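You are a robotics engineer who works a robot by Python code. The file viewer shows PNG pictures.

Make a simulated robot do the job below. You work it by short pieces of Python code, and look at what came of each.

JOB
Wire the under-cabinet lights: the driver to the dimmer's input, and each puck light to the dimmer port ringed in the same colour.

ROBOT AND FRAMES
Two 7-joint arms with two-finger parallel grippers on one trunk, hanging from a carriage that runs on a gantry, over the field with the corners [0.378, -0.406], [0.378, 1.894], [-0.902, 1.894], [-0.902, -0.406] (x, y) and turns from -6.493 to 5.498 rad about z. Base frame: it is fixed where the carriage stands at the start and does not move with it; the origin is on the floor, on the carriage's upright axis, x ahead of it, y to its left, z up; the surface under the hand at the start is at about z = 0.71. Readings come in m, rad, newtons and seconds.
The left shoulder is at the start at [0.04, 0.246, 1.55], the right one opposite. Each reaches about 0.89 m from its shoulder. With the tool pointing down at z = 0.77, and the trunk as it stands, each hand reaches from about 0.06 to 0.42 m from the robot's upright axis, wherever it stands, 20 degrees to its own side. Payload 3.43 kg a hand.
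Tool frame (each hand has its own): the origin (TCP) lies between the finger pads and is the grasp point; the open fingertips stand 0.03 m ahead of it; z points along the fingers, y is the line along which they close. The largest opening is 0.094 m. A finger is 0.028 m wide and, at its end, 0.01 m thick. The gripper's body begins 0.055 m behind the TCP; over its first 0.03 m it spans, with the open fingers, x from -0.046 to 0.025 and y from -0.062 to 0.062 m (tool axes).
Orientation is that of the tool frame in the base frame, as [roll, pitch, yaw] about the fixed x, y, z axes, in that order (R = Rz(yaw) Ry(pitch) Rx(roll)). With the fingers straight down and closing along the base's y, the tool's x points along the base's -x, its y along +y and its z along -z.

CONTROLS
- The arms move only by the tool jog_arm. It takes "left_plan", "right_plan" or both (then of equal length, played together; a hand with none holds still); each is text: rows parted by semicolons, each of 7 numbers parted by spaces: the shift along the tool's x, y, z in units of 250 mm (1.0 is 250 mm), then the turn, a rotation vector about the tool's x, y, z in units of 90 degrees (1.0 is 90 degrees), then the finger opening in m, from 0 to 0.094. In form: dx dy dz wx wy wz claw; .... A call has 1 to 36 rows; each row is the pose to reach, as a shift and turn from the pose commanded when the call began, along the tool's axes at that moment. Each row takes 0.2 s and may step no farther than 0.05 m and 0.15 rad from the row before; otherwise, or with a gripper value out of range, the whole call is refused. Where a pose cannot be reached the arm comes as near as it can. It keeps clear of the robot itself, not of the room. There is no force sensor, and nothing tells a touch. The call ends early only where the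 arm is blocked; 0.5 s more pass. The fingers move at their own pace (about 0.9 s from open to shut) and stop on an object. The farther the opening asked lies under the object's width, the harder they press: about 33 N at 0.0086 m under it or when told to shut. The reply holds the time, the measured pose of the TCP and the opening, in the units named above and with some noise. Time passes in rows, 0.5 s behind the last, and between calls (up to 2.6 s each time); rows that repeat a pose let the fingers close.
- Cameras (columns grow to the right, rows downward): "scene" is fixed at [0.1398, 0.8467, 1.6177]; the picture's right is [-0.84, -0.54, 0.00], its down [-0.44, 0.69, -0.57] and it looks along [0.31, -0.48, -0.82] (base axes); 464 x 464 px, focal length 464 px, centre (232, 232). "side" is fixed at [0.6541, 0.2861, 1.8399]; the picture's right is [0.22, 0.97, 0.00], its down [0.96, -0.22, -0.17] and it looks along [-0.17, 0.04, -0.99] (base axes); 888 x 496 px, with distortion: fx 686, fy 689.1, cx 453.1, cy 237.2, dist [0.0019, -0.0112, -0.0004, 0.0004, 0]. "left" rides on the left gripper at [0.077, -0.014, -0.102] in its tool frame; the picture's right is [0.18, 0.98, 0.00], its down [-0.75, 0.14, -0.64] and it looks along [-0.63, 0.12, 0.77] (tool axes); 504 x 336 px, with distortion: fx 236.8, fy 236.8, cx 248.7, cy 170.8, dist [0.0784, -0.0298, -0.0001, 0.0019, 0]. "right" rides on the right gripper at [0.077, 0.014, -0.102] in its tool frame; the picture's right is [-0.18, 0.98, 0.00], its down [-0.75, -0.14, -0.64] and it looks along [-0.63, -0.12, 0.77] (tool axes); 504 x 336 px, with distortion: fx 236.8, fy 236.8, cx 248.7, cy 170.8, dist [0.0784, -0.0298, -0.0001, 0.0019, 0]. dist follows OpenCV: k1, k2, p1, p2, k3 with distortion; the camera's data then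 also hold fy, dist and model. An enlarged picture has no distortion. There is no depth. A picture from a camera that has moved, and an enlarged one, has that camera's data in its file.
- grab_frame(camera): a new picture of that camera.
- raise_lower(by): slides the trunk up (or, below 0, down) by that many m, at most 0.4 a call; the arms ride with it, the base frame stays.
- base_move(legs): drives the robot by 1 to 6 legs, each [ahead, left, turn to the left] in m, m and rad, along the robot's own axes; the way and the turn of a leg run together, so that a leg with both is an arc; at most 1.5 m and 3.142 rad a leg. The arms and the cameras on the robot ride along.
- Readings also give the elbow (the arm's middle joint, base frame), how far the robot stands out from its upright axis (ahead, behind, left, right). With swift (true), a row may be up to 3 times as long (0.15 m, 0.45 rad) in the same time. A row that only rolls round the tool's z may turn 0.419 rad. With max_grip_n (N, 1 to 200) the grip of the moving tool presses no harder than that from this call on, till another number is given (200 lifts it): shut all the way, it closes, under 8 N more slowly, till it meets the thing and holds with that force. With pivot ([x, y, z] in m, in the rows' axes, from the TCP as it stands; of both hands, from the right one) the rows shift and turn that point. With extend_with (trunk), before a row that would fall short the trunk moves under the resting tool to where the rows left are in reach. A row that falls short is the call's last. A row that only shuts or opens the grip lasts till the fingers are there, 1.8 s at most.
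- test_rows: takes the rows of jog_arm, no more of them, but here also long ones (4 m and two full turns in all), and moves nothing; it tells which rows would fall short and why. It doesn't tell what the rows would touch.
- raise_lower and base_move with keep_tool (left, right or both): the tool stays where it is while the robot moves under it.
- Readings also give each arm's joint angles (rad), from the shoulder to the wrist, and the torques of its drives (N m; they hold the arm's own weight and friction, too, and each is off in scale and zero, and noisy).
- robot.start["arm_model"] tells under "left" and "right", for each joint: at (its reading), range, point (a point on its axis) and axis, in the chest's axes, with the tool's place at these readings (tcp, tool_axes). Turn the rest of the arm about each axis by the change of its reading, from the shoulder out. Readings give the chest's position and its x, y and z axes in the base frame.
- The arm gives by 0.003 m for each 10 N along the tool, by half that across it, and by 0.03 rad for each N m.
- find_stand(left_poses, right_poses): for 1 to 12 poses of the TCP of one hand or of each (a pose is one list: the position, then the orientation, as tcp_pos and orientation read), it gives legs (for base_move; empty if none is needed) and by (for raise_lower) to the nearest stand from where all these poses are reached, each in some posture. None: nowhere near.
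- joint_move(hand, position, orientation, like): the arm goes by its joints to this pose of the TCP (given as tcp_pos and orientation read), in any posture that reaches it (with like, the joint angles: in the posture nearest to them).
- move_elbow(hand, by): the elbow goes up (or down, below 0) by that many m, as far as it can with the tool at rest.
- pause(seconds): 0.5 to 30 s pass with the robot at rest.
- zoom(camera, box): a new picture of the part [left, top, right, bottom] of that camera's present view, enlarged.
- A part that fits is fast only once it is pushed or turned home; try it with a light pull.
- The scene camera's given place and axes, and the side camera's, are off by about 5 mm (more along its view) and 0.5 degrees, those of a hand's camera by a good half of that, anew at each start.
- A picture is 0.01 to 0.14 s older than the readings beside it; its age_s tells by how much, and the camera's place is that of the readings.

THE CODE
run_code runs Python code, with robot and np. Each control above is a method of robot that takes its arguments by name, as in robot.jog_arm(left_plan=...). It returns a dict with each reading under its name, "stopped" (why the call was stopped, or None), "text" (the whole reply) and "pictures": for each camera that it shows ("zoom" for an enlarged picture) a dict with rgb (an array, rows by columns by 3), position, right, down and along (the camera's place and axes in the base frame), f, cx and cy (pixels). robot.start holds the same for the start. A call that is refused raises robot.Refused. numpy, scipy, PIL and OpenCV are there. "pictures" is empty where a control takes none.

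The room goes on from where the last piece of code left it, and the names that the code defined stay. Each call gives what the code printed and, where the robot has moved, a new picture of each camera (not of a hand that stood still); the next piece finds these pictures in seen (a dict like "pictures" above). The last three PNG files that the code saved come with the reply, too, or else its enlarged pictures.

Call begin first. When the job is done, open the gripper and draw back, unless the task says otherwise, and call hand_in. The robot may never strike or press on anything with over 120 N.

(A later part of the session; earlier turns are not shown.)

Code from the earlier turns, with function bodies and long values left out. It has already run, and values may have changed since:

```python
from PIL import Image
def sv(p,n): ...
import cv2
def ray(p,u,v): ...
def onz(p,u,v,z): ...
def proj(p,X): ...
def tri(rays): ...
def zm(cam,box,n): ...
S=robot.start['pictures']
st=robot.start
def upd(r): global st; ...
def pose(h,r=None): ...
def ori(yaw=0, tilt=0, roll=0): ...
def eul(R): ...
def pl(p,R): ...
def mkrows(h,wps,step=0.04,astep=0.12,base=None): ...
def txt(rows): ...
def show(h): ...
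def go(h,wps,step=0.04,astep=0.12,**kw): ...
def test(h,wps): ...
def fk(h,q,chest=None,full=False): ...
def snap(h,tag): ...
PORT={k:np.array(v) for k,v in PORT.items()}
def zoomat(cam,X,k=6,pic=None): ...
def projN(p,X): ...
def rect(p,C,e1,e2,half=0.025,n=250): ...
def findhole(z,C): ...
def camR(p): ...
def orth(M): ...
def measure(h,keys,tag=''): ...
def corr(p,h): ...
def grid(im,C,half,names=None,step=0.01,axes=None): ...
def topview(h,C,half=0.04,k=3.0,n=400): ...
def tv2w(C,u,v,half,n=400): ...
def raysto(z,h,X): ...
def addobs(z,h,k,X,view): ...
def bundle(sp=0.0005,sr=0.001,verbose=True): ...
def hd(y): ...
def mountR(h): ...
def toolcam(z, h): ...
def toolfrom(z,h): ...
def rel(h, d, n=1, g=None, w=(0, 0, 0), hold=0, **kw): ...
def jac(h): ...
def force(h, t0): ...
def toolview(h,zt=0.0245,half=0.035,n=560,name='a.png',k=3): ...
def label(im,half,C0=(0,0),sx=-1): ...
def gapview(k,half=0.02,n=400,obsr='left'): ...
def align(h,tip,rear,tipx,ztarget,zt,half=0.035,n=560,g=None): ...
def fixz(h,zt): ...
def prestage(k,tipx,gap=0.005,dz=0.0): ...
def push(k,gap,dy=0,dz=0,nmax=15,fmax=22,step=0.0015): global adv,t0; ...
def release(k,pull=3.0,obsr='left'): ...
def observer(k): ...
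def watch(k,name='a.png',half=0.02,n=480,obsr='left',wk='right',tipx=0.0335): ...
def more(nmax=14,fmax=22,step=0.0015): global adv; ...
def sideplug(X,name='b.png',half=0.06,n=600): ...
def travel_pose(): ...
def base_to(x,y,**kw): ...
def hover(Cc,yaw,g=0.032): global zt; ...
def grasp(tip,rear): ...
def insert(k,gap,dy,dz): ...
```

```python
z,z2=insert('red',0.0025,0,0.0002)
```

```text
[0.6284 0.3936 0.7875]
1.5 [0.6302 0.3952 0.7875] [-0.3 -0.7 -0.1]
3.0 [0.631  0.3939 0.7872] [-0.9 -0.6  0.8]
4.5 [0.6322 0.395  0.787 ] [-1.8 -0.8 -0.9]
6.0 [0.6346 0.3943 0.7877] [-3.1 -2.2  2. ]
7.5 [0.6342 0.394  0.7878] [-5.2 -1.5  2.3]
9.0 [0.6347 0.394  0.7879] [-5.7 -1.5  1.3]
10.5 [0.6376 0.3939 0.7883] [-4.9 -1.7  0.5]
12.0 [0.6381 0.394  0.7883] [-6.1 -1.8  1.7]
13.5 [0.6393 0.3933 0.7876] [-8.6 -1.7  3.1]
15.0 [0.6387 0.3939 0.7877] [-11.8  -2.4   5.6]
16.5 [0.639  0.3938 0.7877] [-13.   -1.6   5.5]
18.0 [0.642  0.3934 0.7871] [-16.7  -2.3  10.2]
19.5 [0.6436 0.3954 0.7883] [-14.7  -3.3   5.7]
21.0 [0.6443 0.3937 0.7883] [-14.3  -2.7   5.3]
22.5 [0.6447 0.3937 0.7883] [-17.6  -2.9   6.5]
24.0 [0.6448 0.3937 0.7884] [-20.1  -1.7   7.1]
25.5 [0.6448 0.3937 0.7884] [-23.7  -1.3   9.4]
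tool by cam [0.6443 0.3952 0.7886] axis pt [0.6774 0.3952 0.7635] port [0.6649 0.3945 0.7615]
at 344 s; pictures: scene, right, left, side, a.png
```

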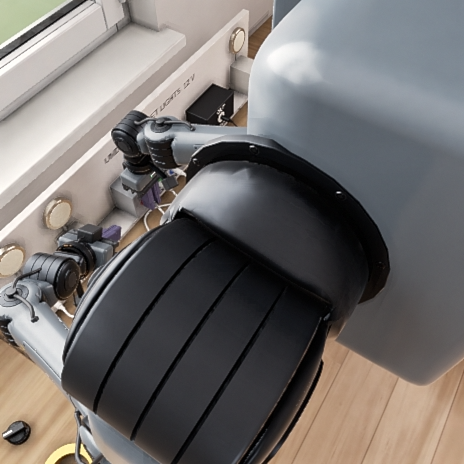

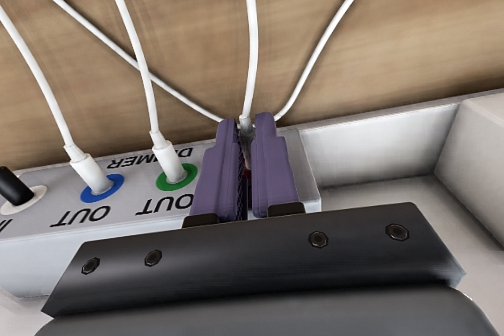

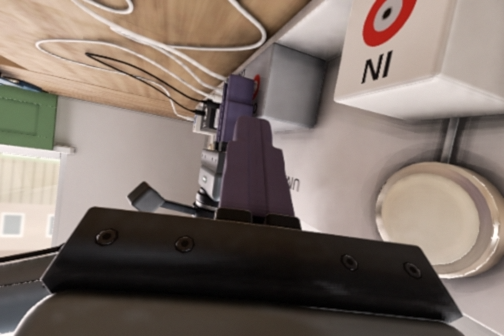

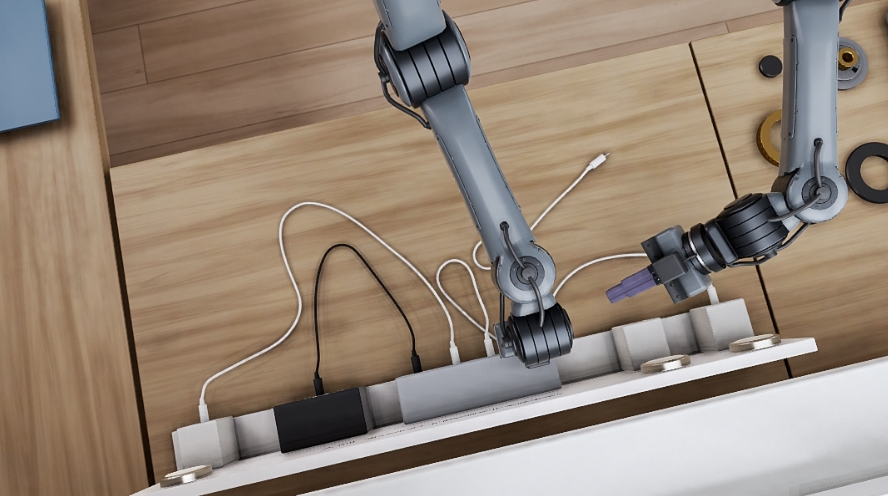

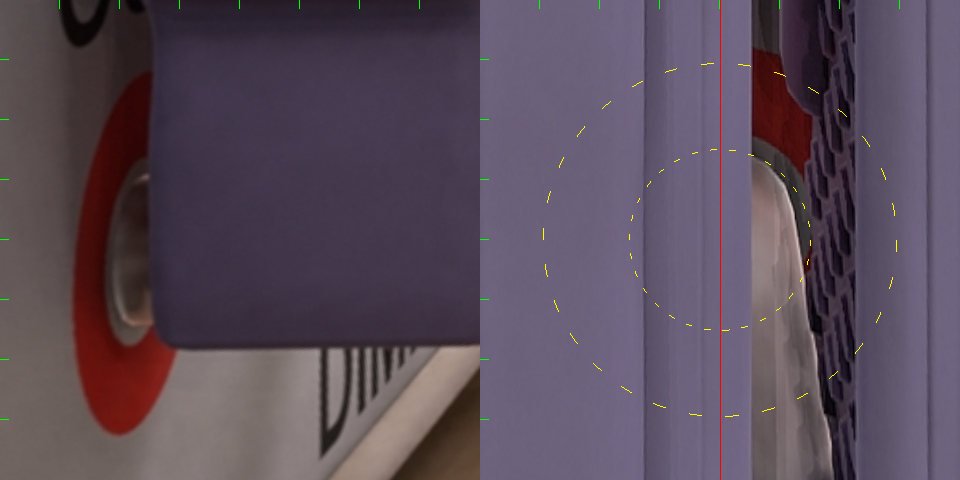

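```python
release('red')
A1=onz(S['side'],599,160,0.7175); print(A1); sideplug(A1)
travel_pose(); base_to(0.14,0.80)
```

```text
eased [0.6446 0.3937 0.7881] [-4.1 -1.6 -0.2]
pull [0.6445 0.3937 0.788 ] [-1.3 -1.  -1.1]
pull [0.6445 0.3938 0.788 ] [ 0.8 -1.6 -1.3]
pull [0.6444 0.3937 0.788 ] [ 2.7 -1.3 -1.5]
pull [0.6444 0.3937 0.7879] [ 6.1 -1.1 -3.6]
[0.6444 0.3937 0.788 ] [ 1.1 -2.3 -1.3]
right [0.6408 0.3944 0.837 ] z [ 0.002  -0.0016 -1.    ] y [ 0.0016  1.     -0.0016] open 0.0295 q [ 0.176 -0.047 -0.251  1.381  0.182 -1.562  0.075]
[0.3923 0.5999 0.7175]
base [0.1379, 0.8001, -0.006] [0.1406, 0.8009, 1.3897]
at 356 s; pictures: scene, right, left, side, a.png, b.png
```

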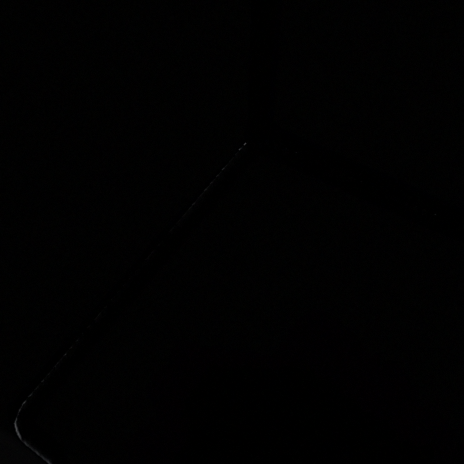

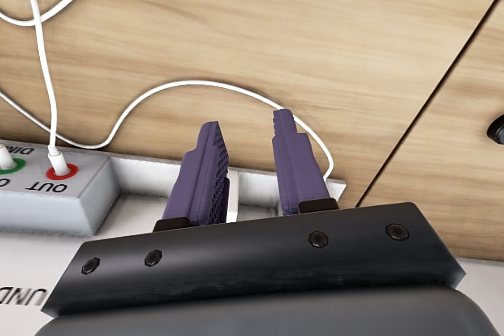

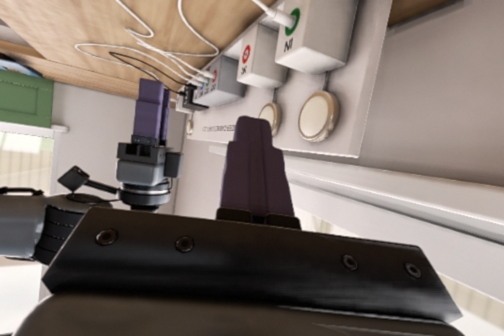

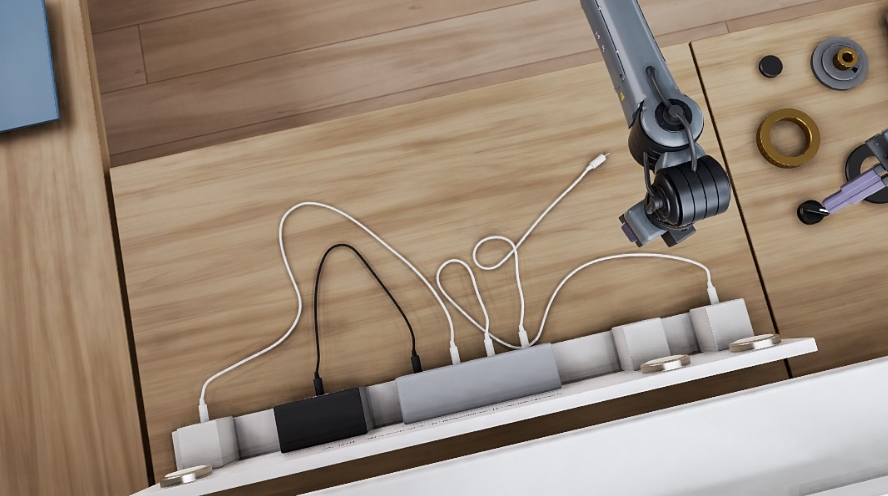

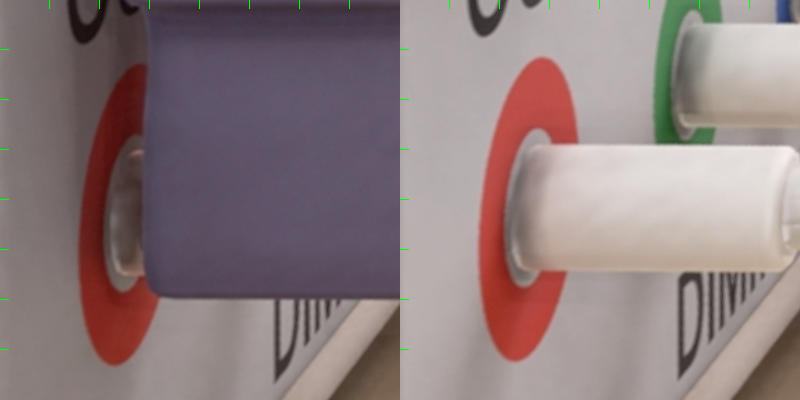

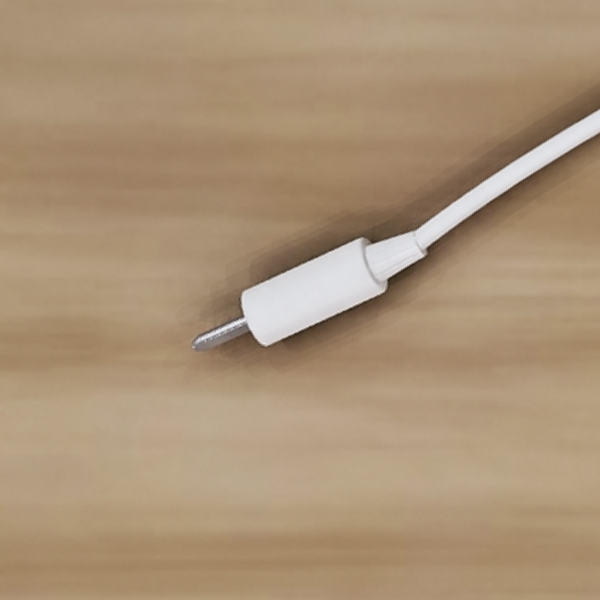

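```python
hover([0.391,0.591,0.7175],114.8)
```

```text
every row is in reach
right [0.3928 0.584  0.7672] z [ 0.0003 -0.0021 -1.    ] y [-0.9103 -0.414   0.0006] open 0.0317 q [-0.41   0.232 -0.159  1.782 -0.555 -1.297 -1.223]
at 360 s; pictures: scene, right, side, a.png
```

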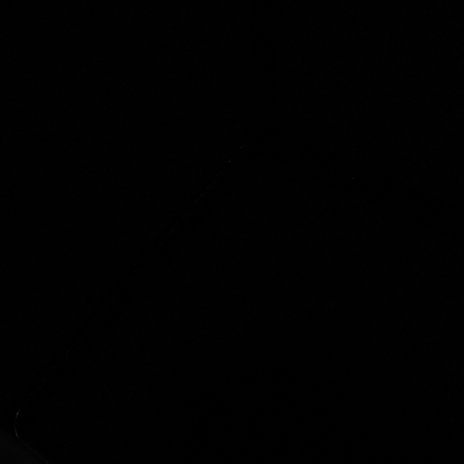

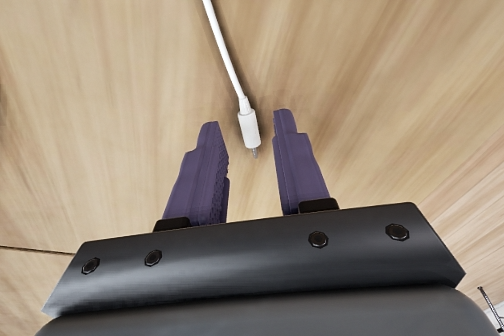

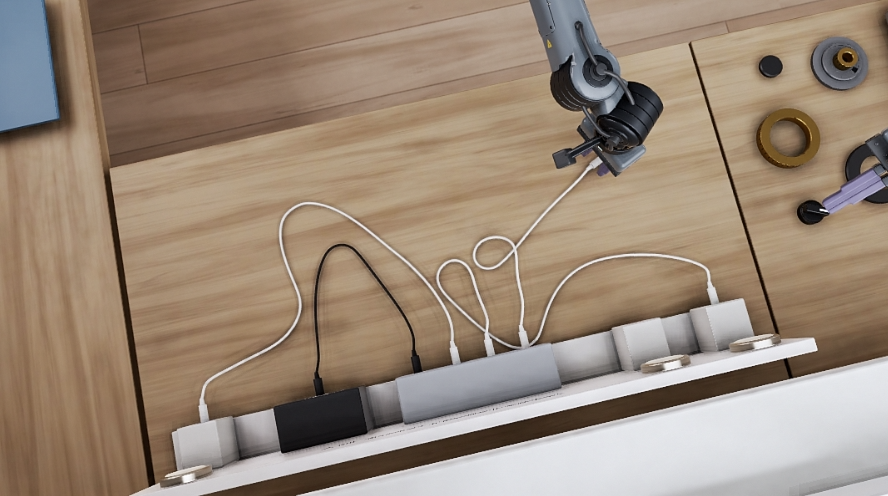

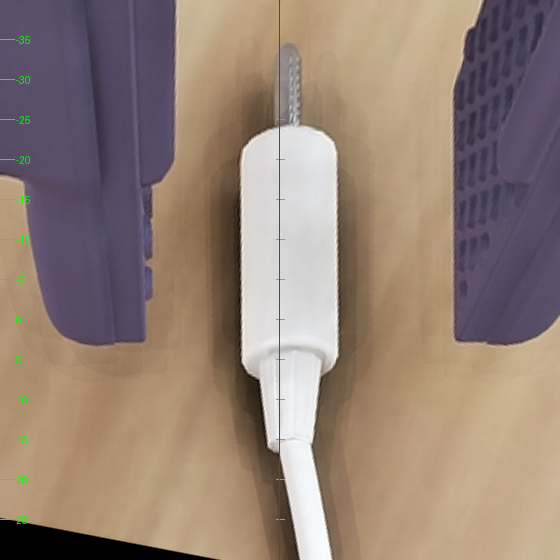

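```python
grasp((288.5,42),(290,362))
rel('right',[0.008,-0.012,0.045],4)
go('right',[([0.47,0.565,0.795],ori(65)),([0.53,0.565,0.795],ori(20)),([0.57,PORT['pred'][1],0.795],ori(0))],step=0.015); show('right')
base_to(0.16,0.715,keep_tool='right'); show('right')
```

```text
plug tip [0.3791 0.6158 0.7174] yaw 114.72220072491189
z 0.7427 0.7431 0.7439
z 0.7429 0.742 0.7432
right [0.3946 0.5844 0.7429] z [ 0.0007 -0.003  -1.    ] y [-0.907  -0.4212  0.0006] open 0.0105 q [-0.372  0.272 -0.227  1.695 -0.499 -1.229 -1.222]
right [0.5687 0.5694 0.7948] z [ 0.002   0.0056 -1.    ] y [-0.0016  1.      0.0056] open 0.0105 q [ 0.01  -0.028 -0.054  1.463  0.229 -1.47  -0.178]
base [0.1572, 0.7139, -0.002] [0.1606, 0.7168, 1.3889]
right [0.569  0.5702 0.7942] z [ 0.002   0.0056 -1.    ] y [-0.0036  1.      0.0056] open 0.0105 q [-0.012 -0.037 -0.291  1.475  0.326 -1.466 -0.038]
at 371 s; pictures: scene, right, left, side, a.png
```

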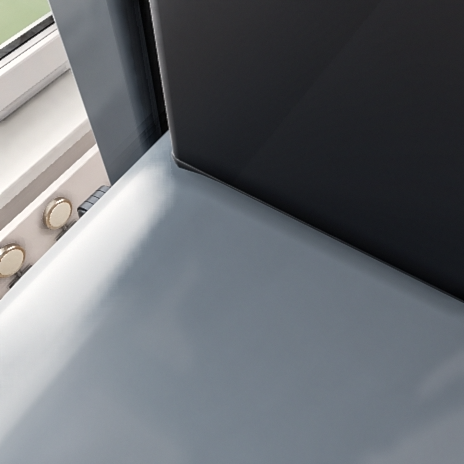

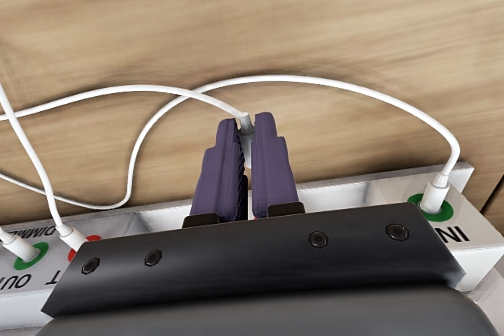

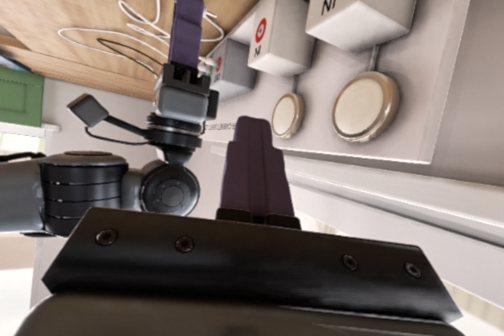

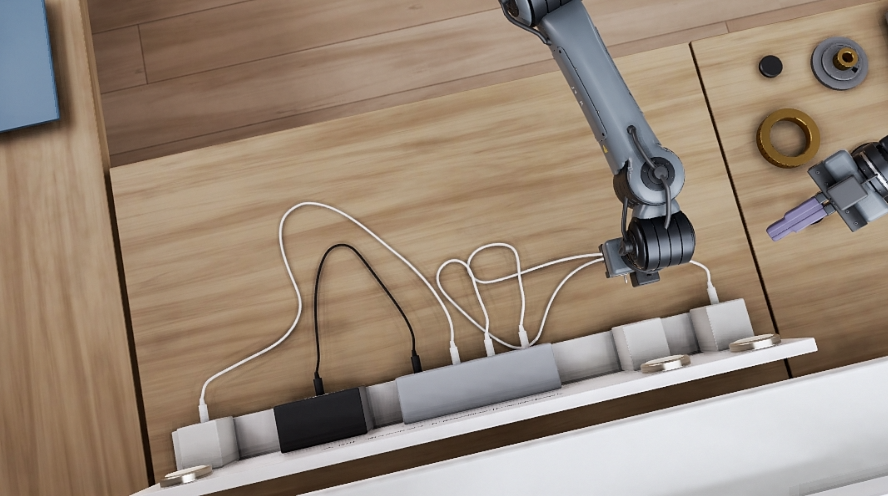

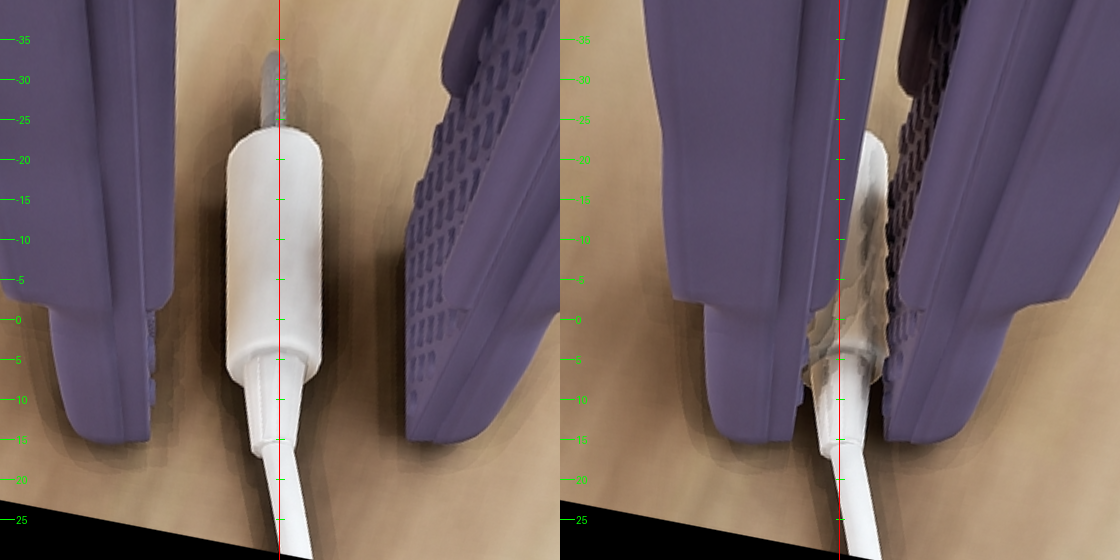

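```python
observer('pred')
prestage('pred',0.0325,0.005,dz=0.0016)
z,z2=watch('pred')
```

```text
left [0.6168 0.7258 0.8489] z [ 0.1963 -0.7959 -0.5727] y [ 0.9706  0.2409 -0.0021] open 0.0 q [ 0.178  0.119 -0.239  1.218 -1.066 -0.375 -0.12 ]
right [0.6285 0.5686 0.7881] z [ 0.002   0.0056 -1.    ] y [-0.0036  1.      0.0056] open 0.0105 q [ 0.161 -0.086 -0.223  1.25   0.281 -1.417 -0.049]
tool by cam [0.6275 0.5683 0.7875] axis pt [0.6611 0.5685 0.7631] port [0.6648 0.5698 0.7614]
at 375 s; pictures: scene, right, left, side, a.png
```

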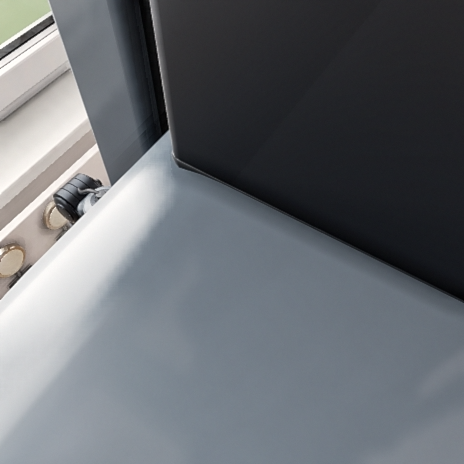

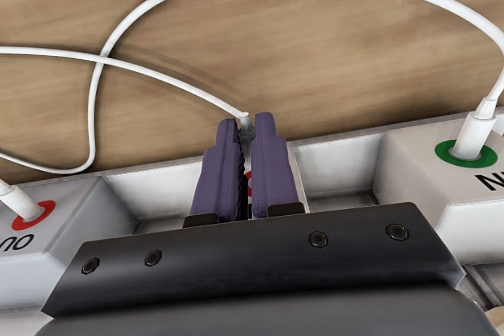

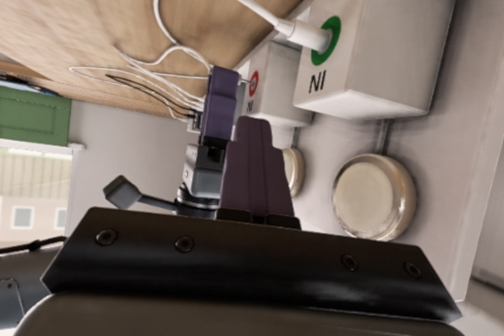

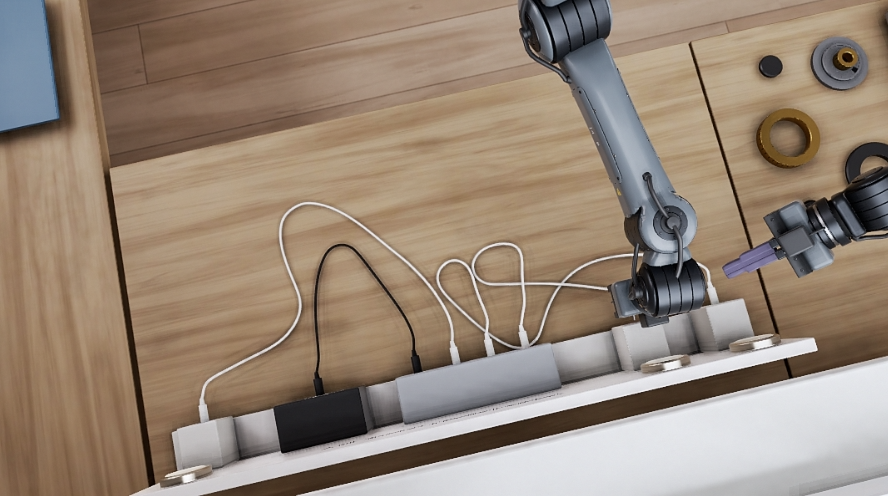

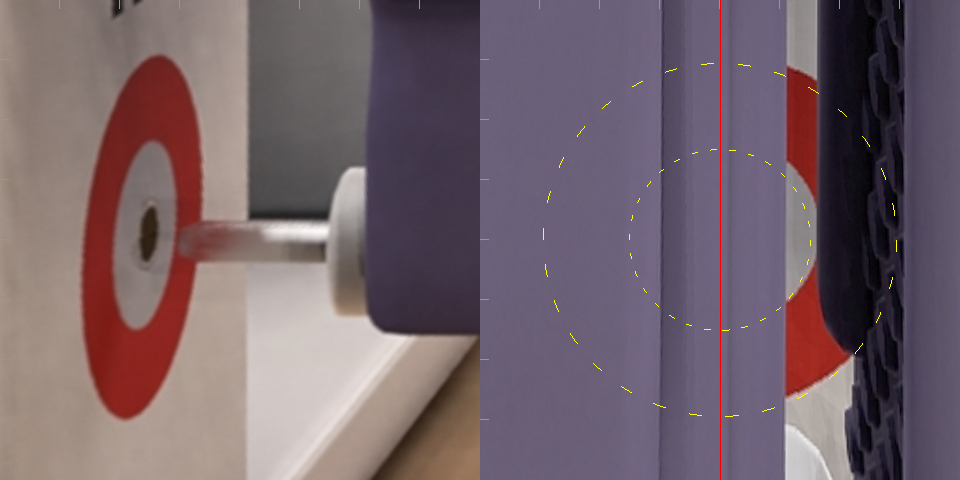

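```python
rel('right',[0,-0.0004,0.0004],1,hold=2)
z,z2=watch('pred')
```

```text
tool by cam [0.6275 0.5683 0.7874] axis pt [0.661  0.5685 0.7629] port [0.6648 0.5698 0.7614]
at 375 s; pictures: scene, side, a.png
```

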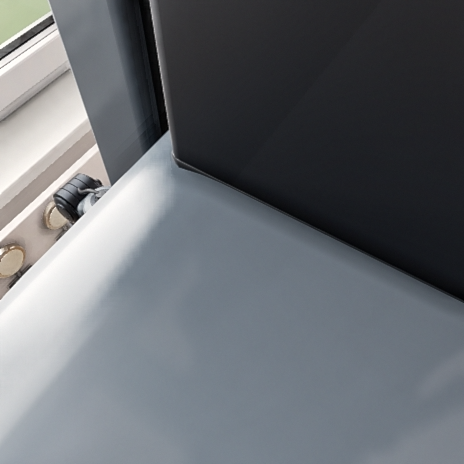

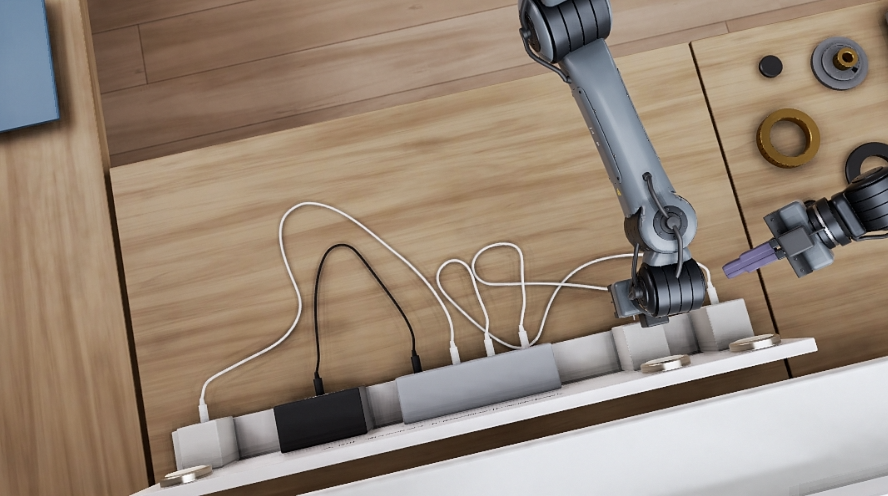

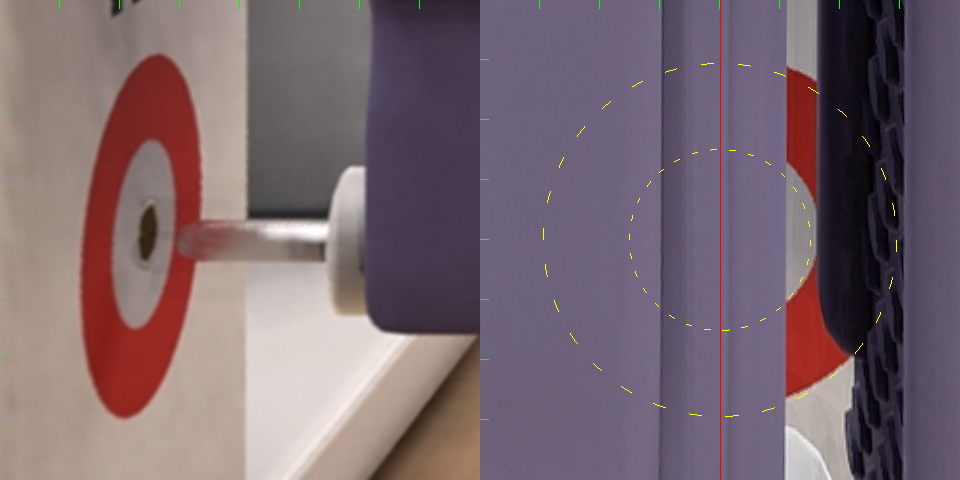

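```python
rel('right',[0.001,0,0],1,hold=2)
z,z2=watch('pred')
```

```text
tool by cam [0.6275 0.5683 0.7874] axis pt [0.661  0.5685 0.7629] port [0.6648 0.5698 0.7614]
at 376 s; pictures: scene, side, a.png
```

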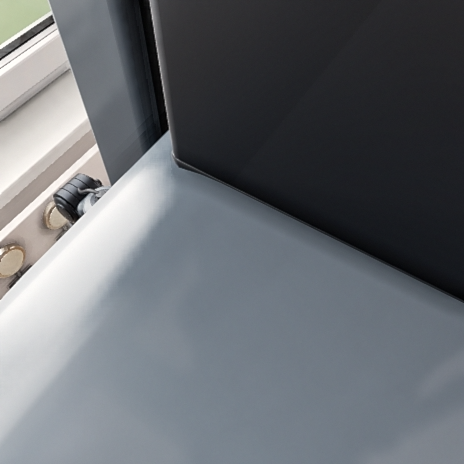

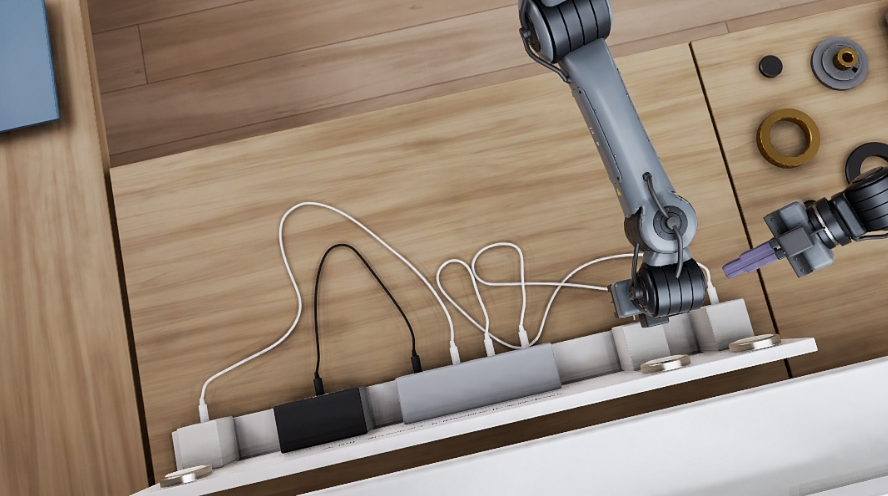

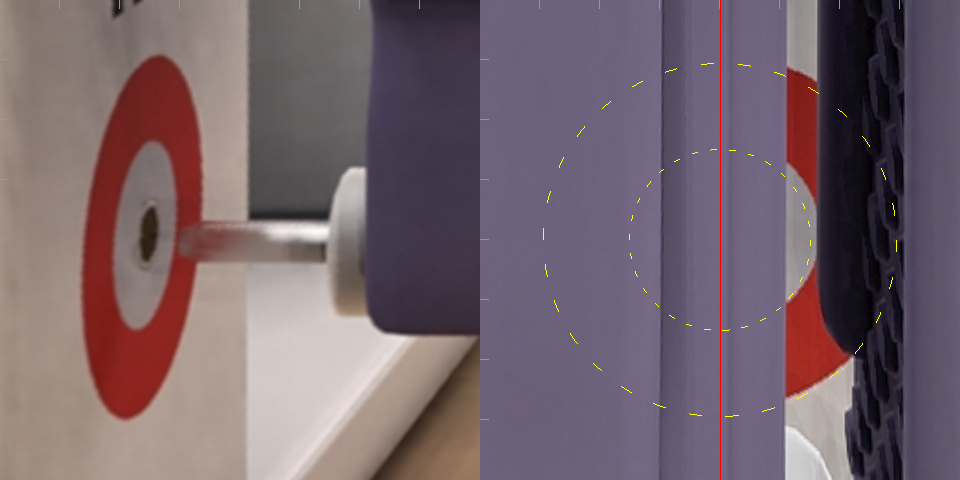

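```python
print(st['text'])
t0=np.array(st['right_joint torques'])
rel('right',[-0.002,0,0],1,hold=2); print(pose('right')[0],force('right',t0))
z,z2=watch('pred','b.png')
rel('right',[0.002,0,0],1,hold=2); print(pose('right')[0],force('right',t0))
z,z2=watch('pred')
```

```text
clock: 376.0
left_tcp_pos: [0.617, 0.7259, 0.8492]
left_orientation: [-3.138, 0.961, 1.817]
left_opening: 0.0
left_joint angles: [0.178, 0.12, -0.239, 1.222, -1.065, -0.377, -0.119]
left_joint torques: [11.78, -0.86, 1.83, 8.56, -0.02, 0.79, 0.03]
left_elbow: [0.291, 0.9951, 1.0631]
right_tcp_pos: [0.6285, 0.5686, 0.7881]
right_orientation: [3.136, 0.002, -3.138]
right_opening: 0.0105
right_joint angles: [0.161, -0.086, -0.223, 1.25, 0.281, -1.417, -0.049]
right_joint torques: [18.89, -4.34, 0.64, 10.26, -0.17, 0.0, 0.09]
right_elbow: [0.2816, 0.505, 1.0601]
right joints allow a turn about the tool's z of: [0.873, -5.76]
trunk travel left (down, up): [-0.542, 0.239]
robot x, y, heading: [0.1572, 0.7138, -0.002]
stands out: [0.515, 0.094, 0.343, 0.308]
chest position: [0.1607, 0.7168, 1.3889]
chest axes: [[1.0, -0.003, 0.0], [0.003, 1.0, 0.0], [0.0, 0.0, 1.0]]
[0.6274 0.5699 0.7869] [ 0.0137  0.1209 -0.1746]
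tool by cam [0.6265 0.5699 0.7865] axis pt [0.6601 0.5702 0.762 ] port [0.6648 0.5698 0.7614]
[0.6292 0.5699 0.7883] [ 0.3412 -0.4564  0.2671]
tool by cam [0.6285 0.5702 0.7888] axis pt [0.6621 0.5705 0.7644] port [0.6648 0.5698 0.7614]
at 377 s; pictures: scene, side, b.png, a.png
```

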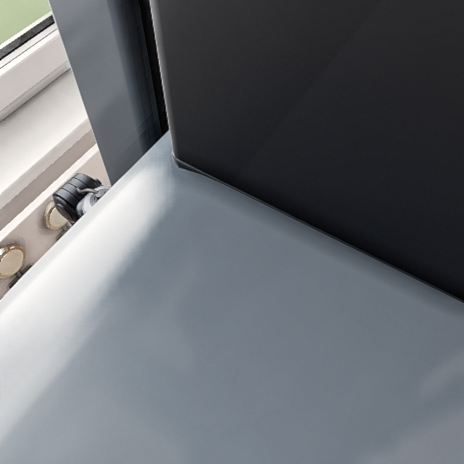

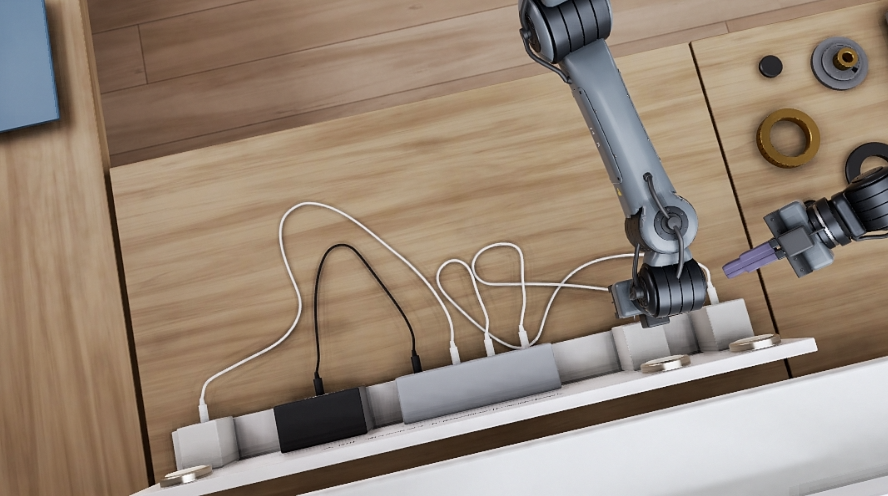

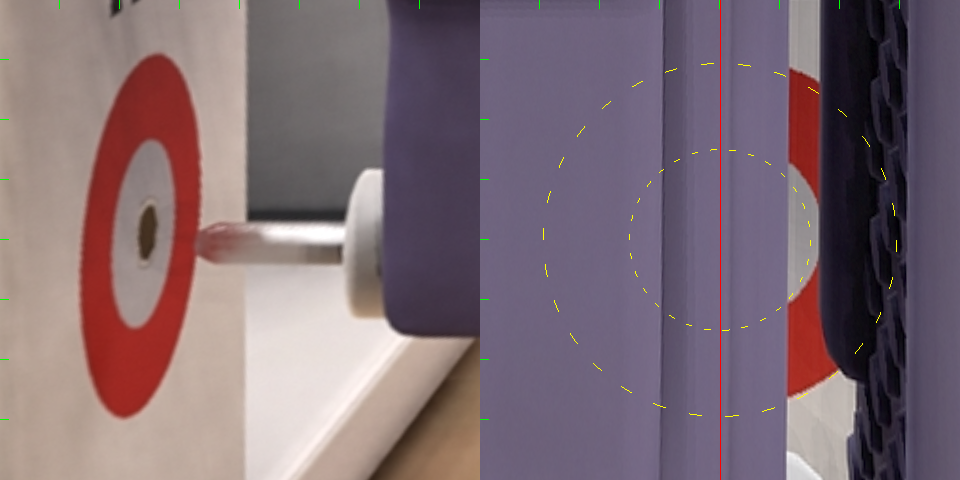

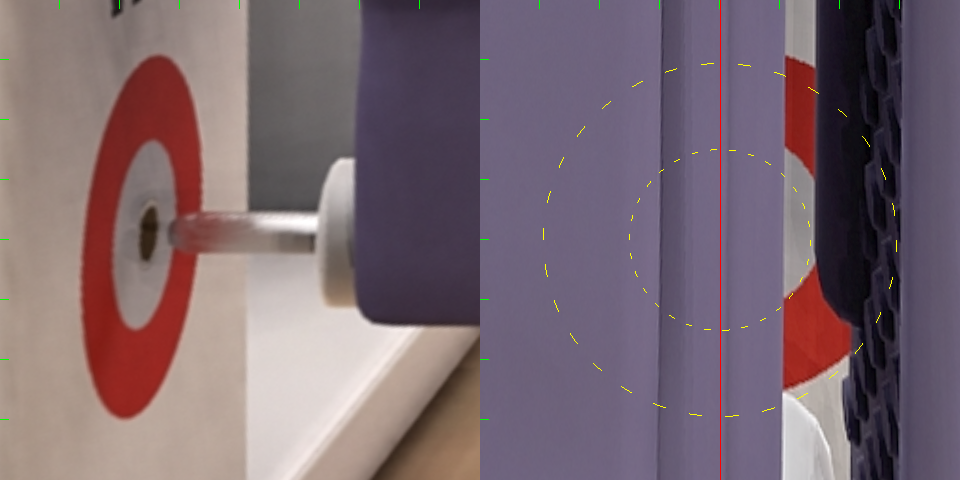

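```python
z,z2=insert('pred',0.002,-0.0006,0.0)
```

```text
[0.6282 0.5689 0.7882]
1.5 [0.6306 0.5683 0.7882] [-0.7 -0.9 -0.8]
3.0 [0.6327 0.568  0.7878] [-0.2 -0.5 -1.9]
4.5 [0.6344 0.5693 0.7881] [-1.4 -0.6 -0.1]
6.0 [0.6329 0.5695 0.7886] [-2.5  0.1 -0.6]
7.5 [0.6358 0.5688 0.7898] [-4.7  0.2  0. ]
9.0 [0.6347 0.5685 0.789 ] [-7.3  0.3  1.2]
10.5 [0.6378 0.5686 0.7882] [-3.8 -0.3 -0.8]
12.0 [0.6383 0.5686 0.7883] [-6.7  0.7  0.9]
13.5 [0.6392 0.5699 0.789 ] [-9.5 -0.5  3.1]
15.0 [0.6398 0.5698 0.7878] [-12.3  -0.2   4.2]
16.5 [0.6401 0.5698 0.7878] [-13.5  -0.3   4.1]
18.0 [0.6422 0.569  0.7888] [-17.1  -0.8   5.9]
19.5 [0.6439 0.5693 0.7884] [-15.   -1.2   5.4]
21.0 [0.6462 0.569  0.7881] [-15.7  -0.4   5.4]
22.5 [0.6462 0.569  0.7881] [-17.9   0.3   6.3]
24.0 [0.6463 0.5691 0.7882] [-22.3  -1.1   8.1]
tool by cam [0.6466 0.5699 0.7878] axis pt [0.6798 0.57   0.7629] port [0.6648 0.5698 0.7614]
at 387 s; pictures: scene, right, side, a.png
```

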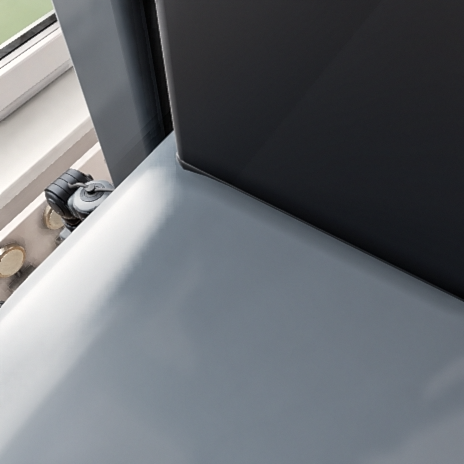

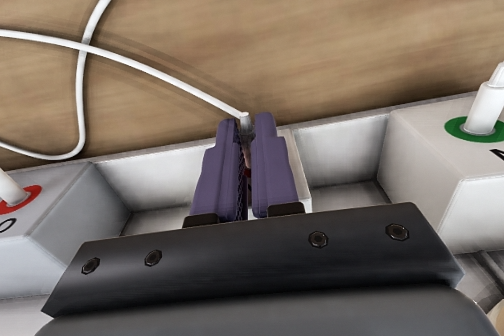

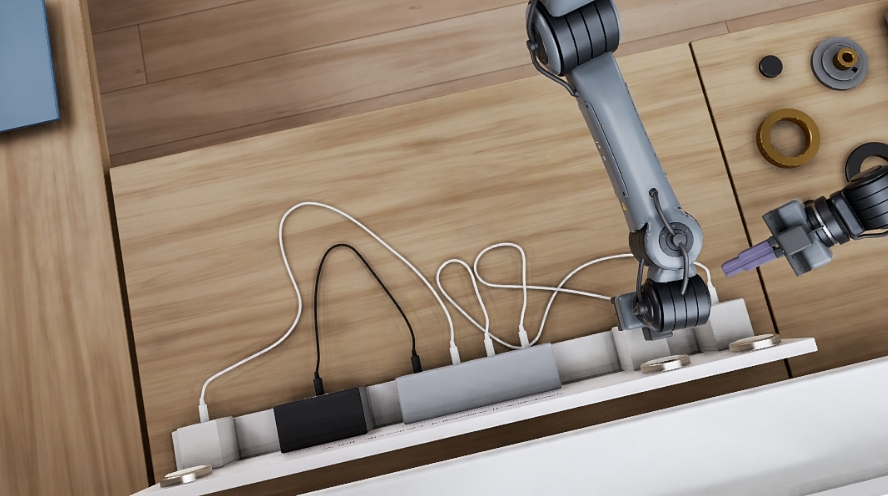

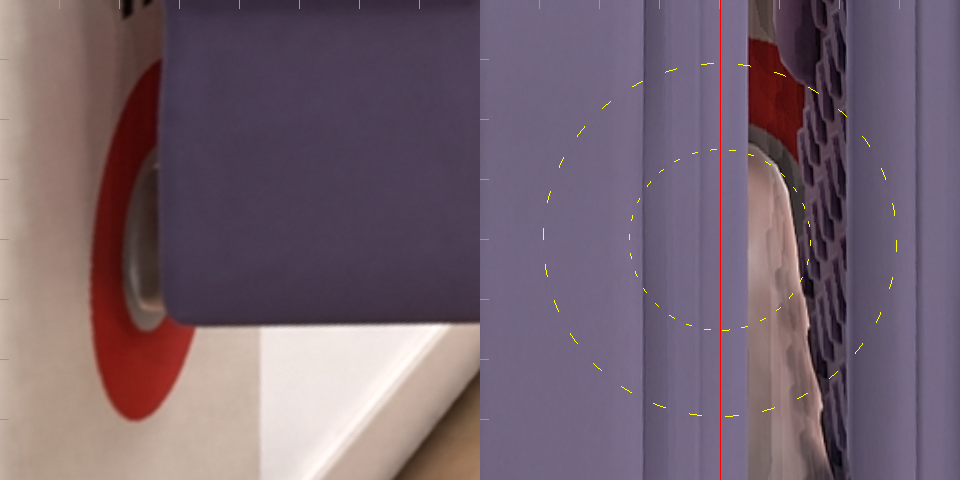

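```python
release('pred')
travel_pose()
r=upd(robot.raise_lower(by=0.12))
base_to(-0.15,0.25)
go('right',[(pose('right')[0],ori(0),0.094)]*2); 
p,R=pose('left'); go('left',[(p+[0,0.15,0],ori(-20,25),0.094)]); 
upd(robot.pause(seconds=3)); show('right'); show('left')
z=zm('side',[160,300,460,468],'b.png'); z=zm('side',[420,220,760,410],'c.png')
```

```text
eased [0.646  0.5691 0.7879] [-2.8 -0.7 -1.2]
pull [0.6459 0.569  0.7878] [ 1.1  0.7 -2.4]
pull [0.6459 0.5691 0.7878] [ 3.3 -0.3 -3.7]
[0.6459 0.569  0.7878] [ 0.2 -0.7 -1.7]
right [0.642 0.569 0.838] z [-0.      0.0026 -1.    ] y [-0.0006  1.      0.0026] open 0.0305 q [ 0.185 -0.056 -0.267  1.37   0.304 -1.56  -0.033]
base [-0.1457, 0.2506, -0.009] [-0.1507, 0.2526, 1.5084]
right [0.2403 0.0383 1.0009] z [-0.002  -0.0046 -1.    ] y [-0.0006  1.     -0.0046] open 0.0937 q [-0.093  0.075 -0.218  1.824  0.332 -1.728 -0.112]
left [0.2701 0.4493 1.0513] z [ 0.4011 -0.146  -0.9043] y [0.3432 0.9393 0.0005] open 0.094 q [-0.117  0.138  0.061  1.979 -1.175 -1.251  0.864]
at 408 s; pictures: scene, right, left, side, a.png, b.png, c.png
```

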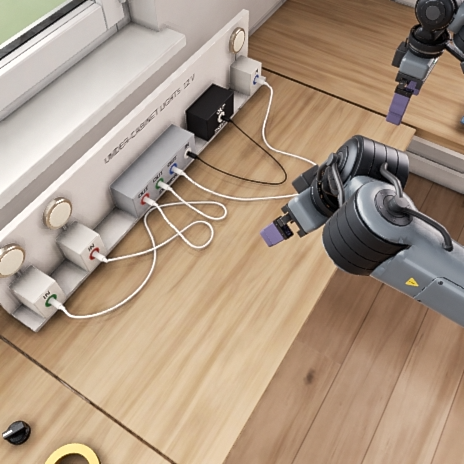

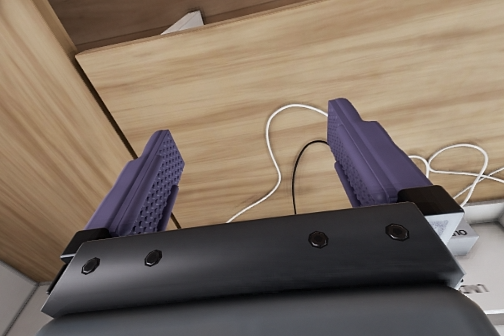

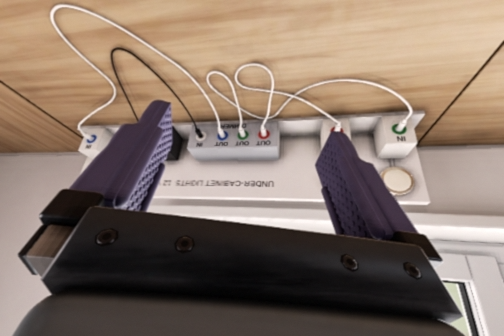

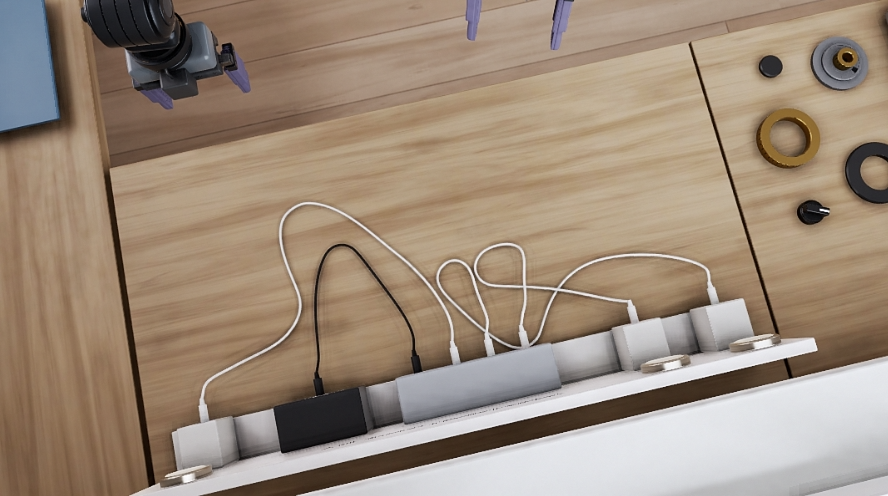

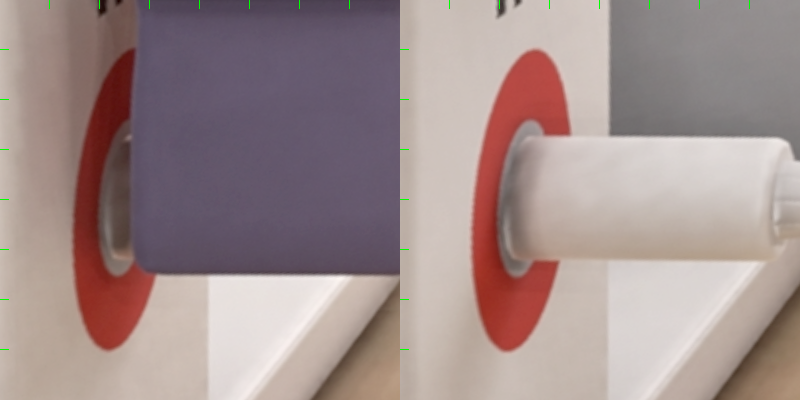

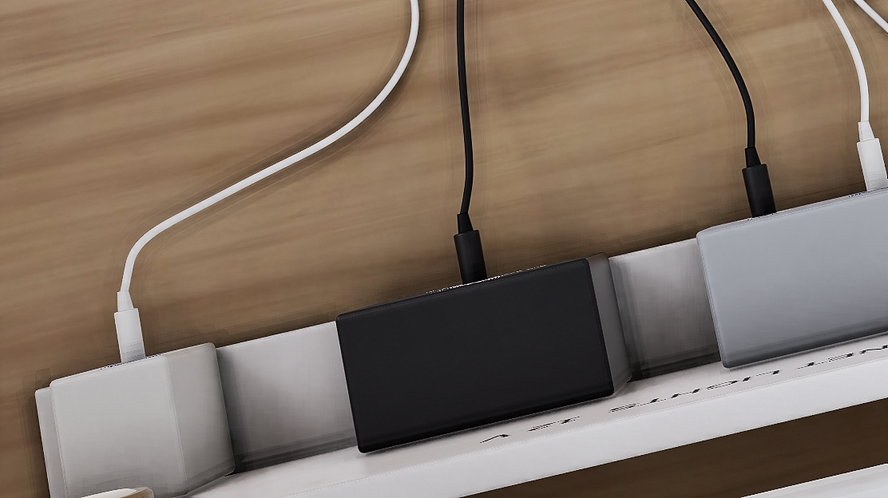

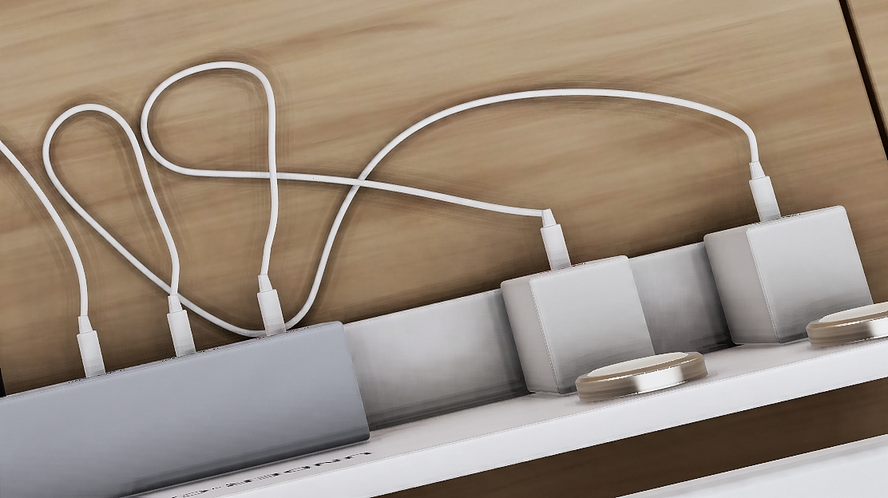

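```python
upd(robot.pause(seconds=10))
ims=[];ims2=[]
for k in ['pgreen','pred','red','green','blue','in','drv','pblue']:
    z=zoomat('side',PORT[k]+[0.002,0.006,0],6)
    ims.append(rect(z,PORT[k]+[-0.012,0.006,0],[0,-1,0],[-1,0,0],0.03,300)[0])
    z=zoomat('scene',PORT[k],6); u,v=proj(z,PORT[k]+[-0.005,0,0.003]); u=int(np.clip(u,75,389)); v=int(np.clip(v,75,389))
    ims2.append(cv2.resize(z['rgb'][v-75:v+75,u-75:u+75],(300,300),interpolation=cv2.INTER_CUBIC))
Image.fromarray(np.vstack([np.hstack(ims[:4]),np.hstack(ims[4:])])).save('a.png')
Image.fromarray(np.vstack([np.hstack(ims2[:4]),np.hstack(ims2[4:])])).save('b.png')
```

```text
at 418 s; pictures: scene, side, a.png, b.png
```

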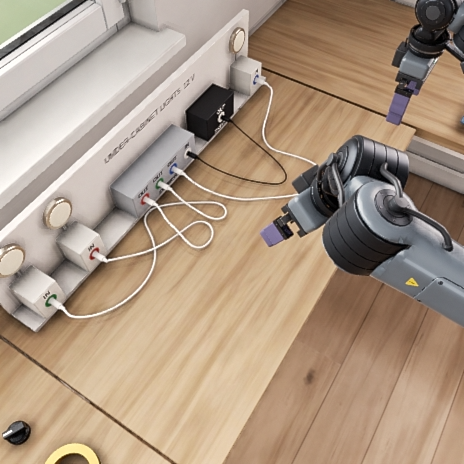

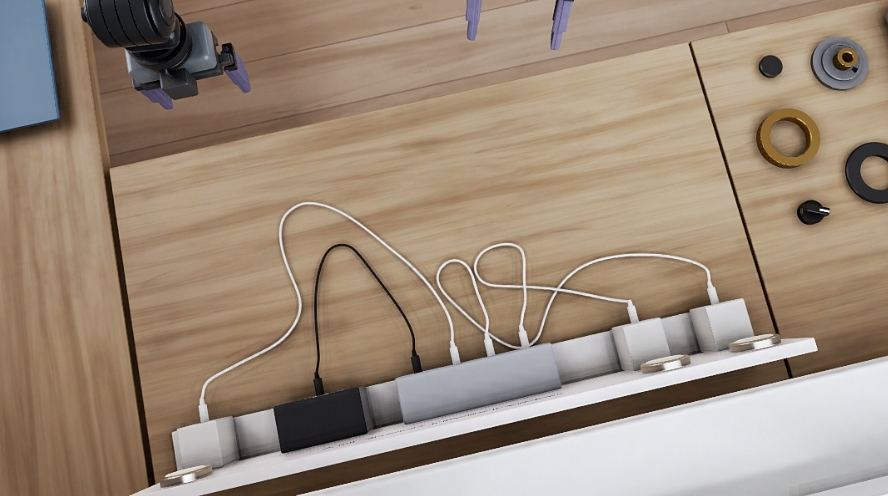

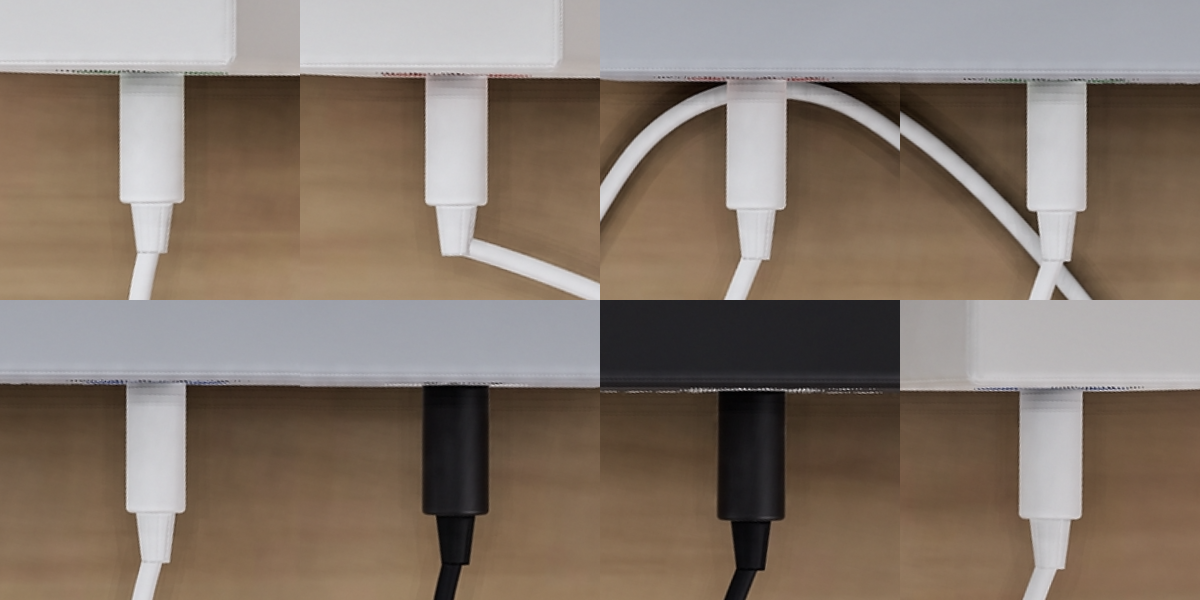

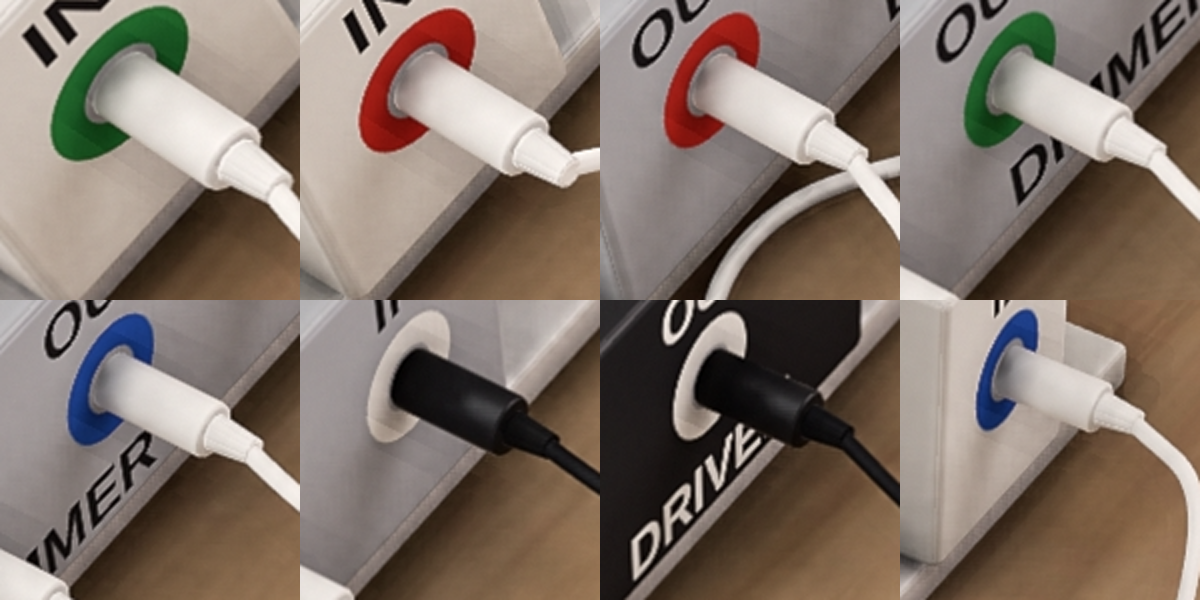

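Request:
hand_in()

```text
Handed in.
```

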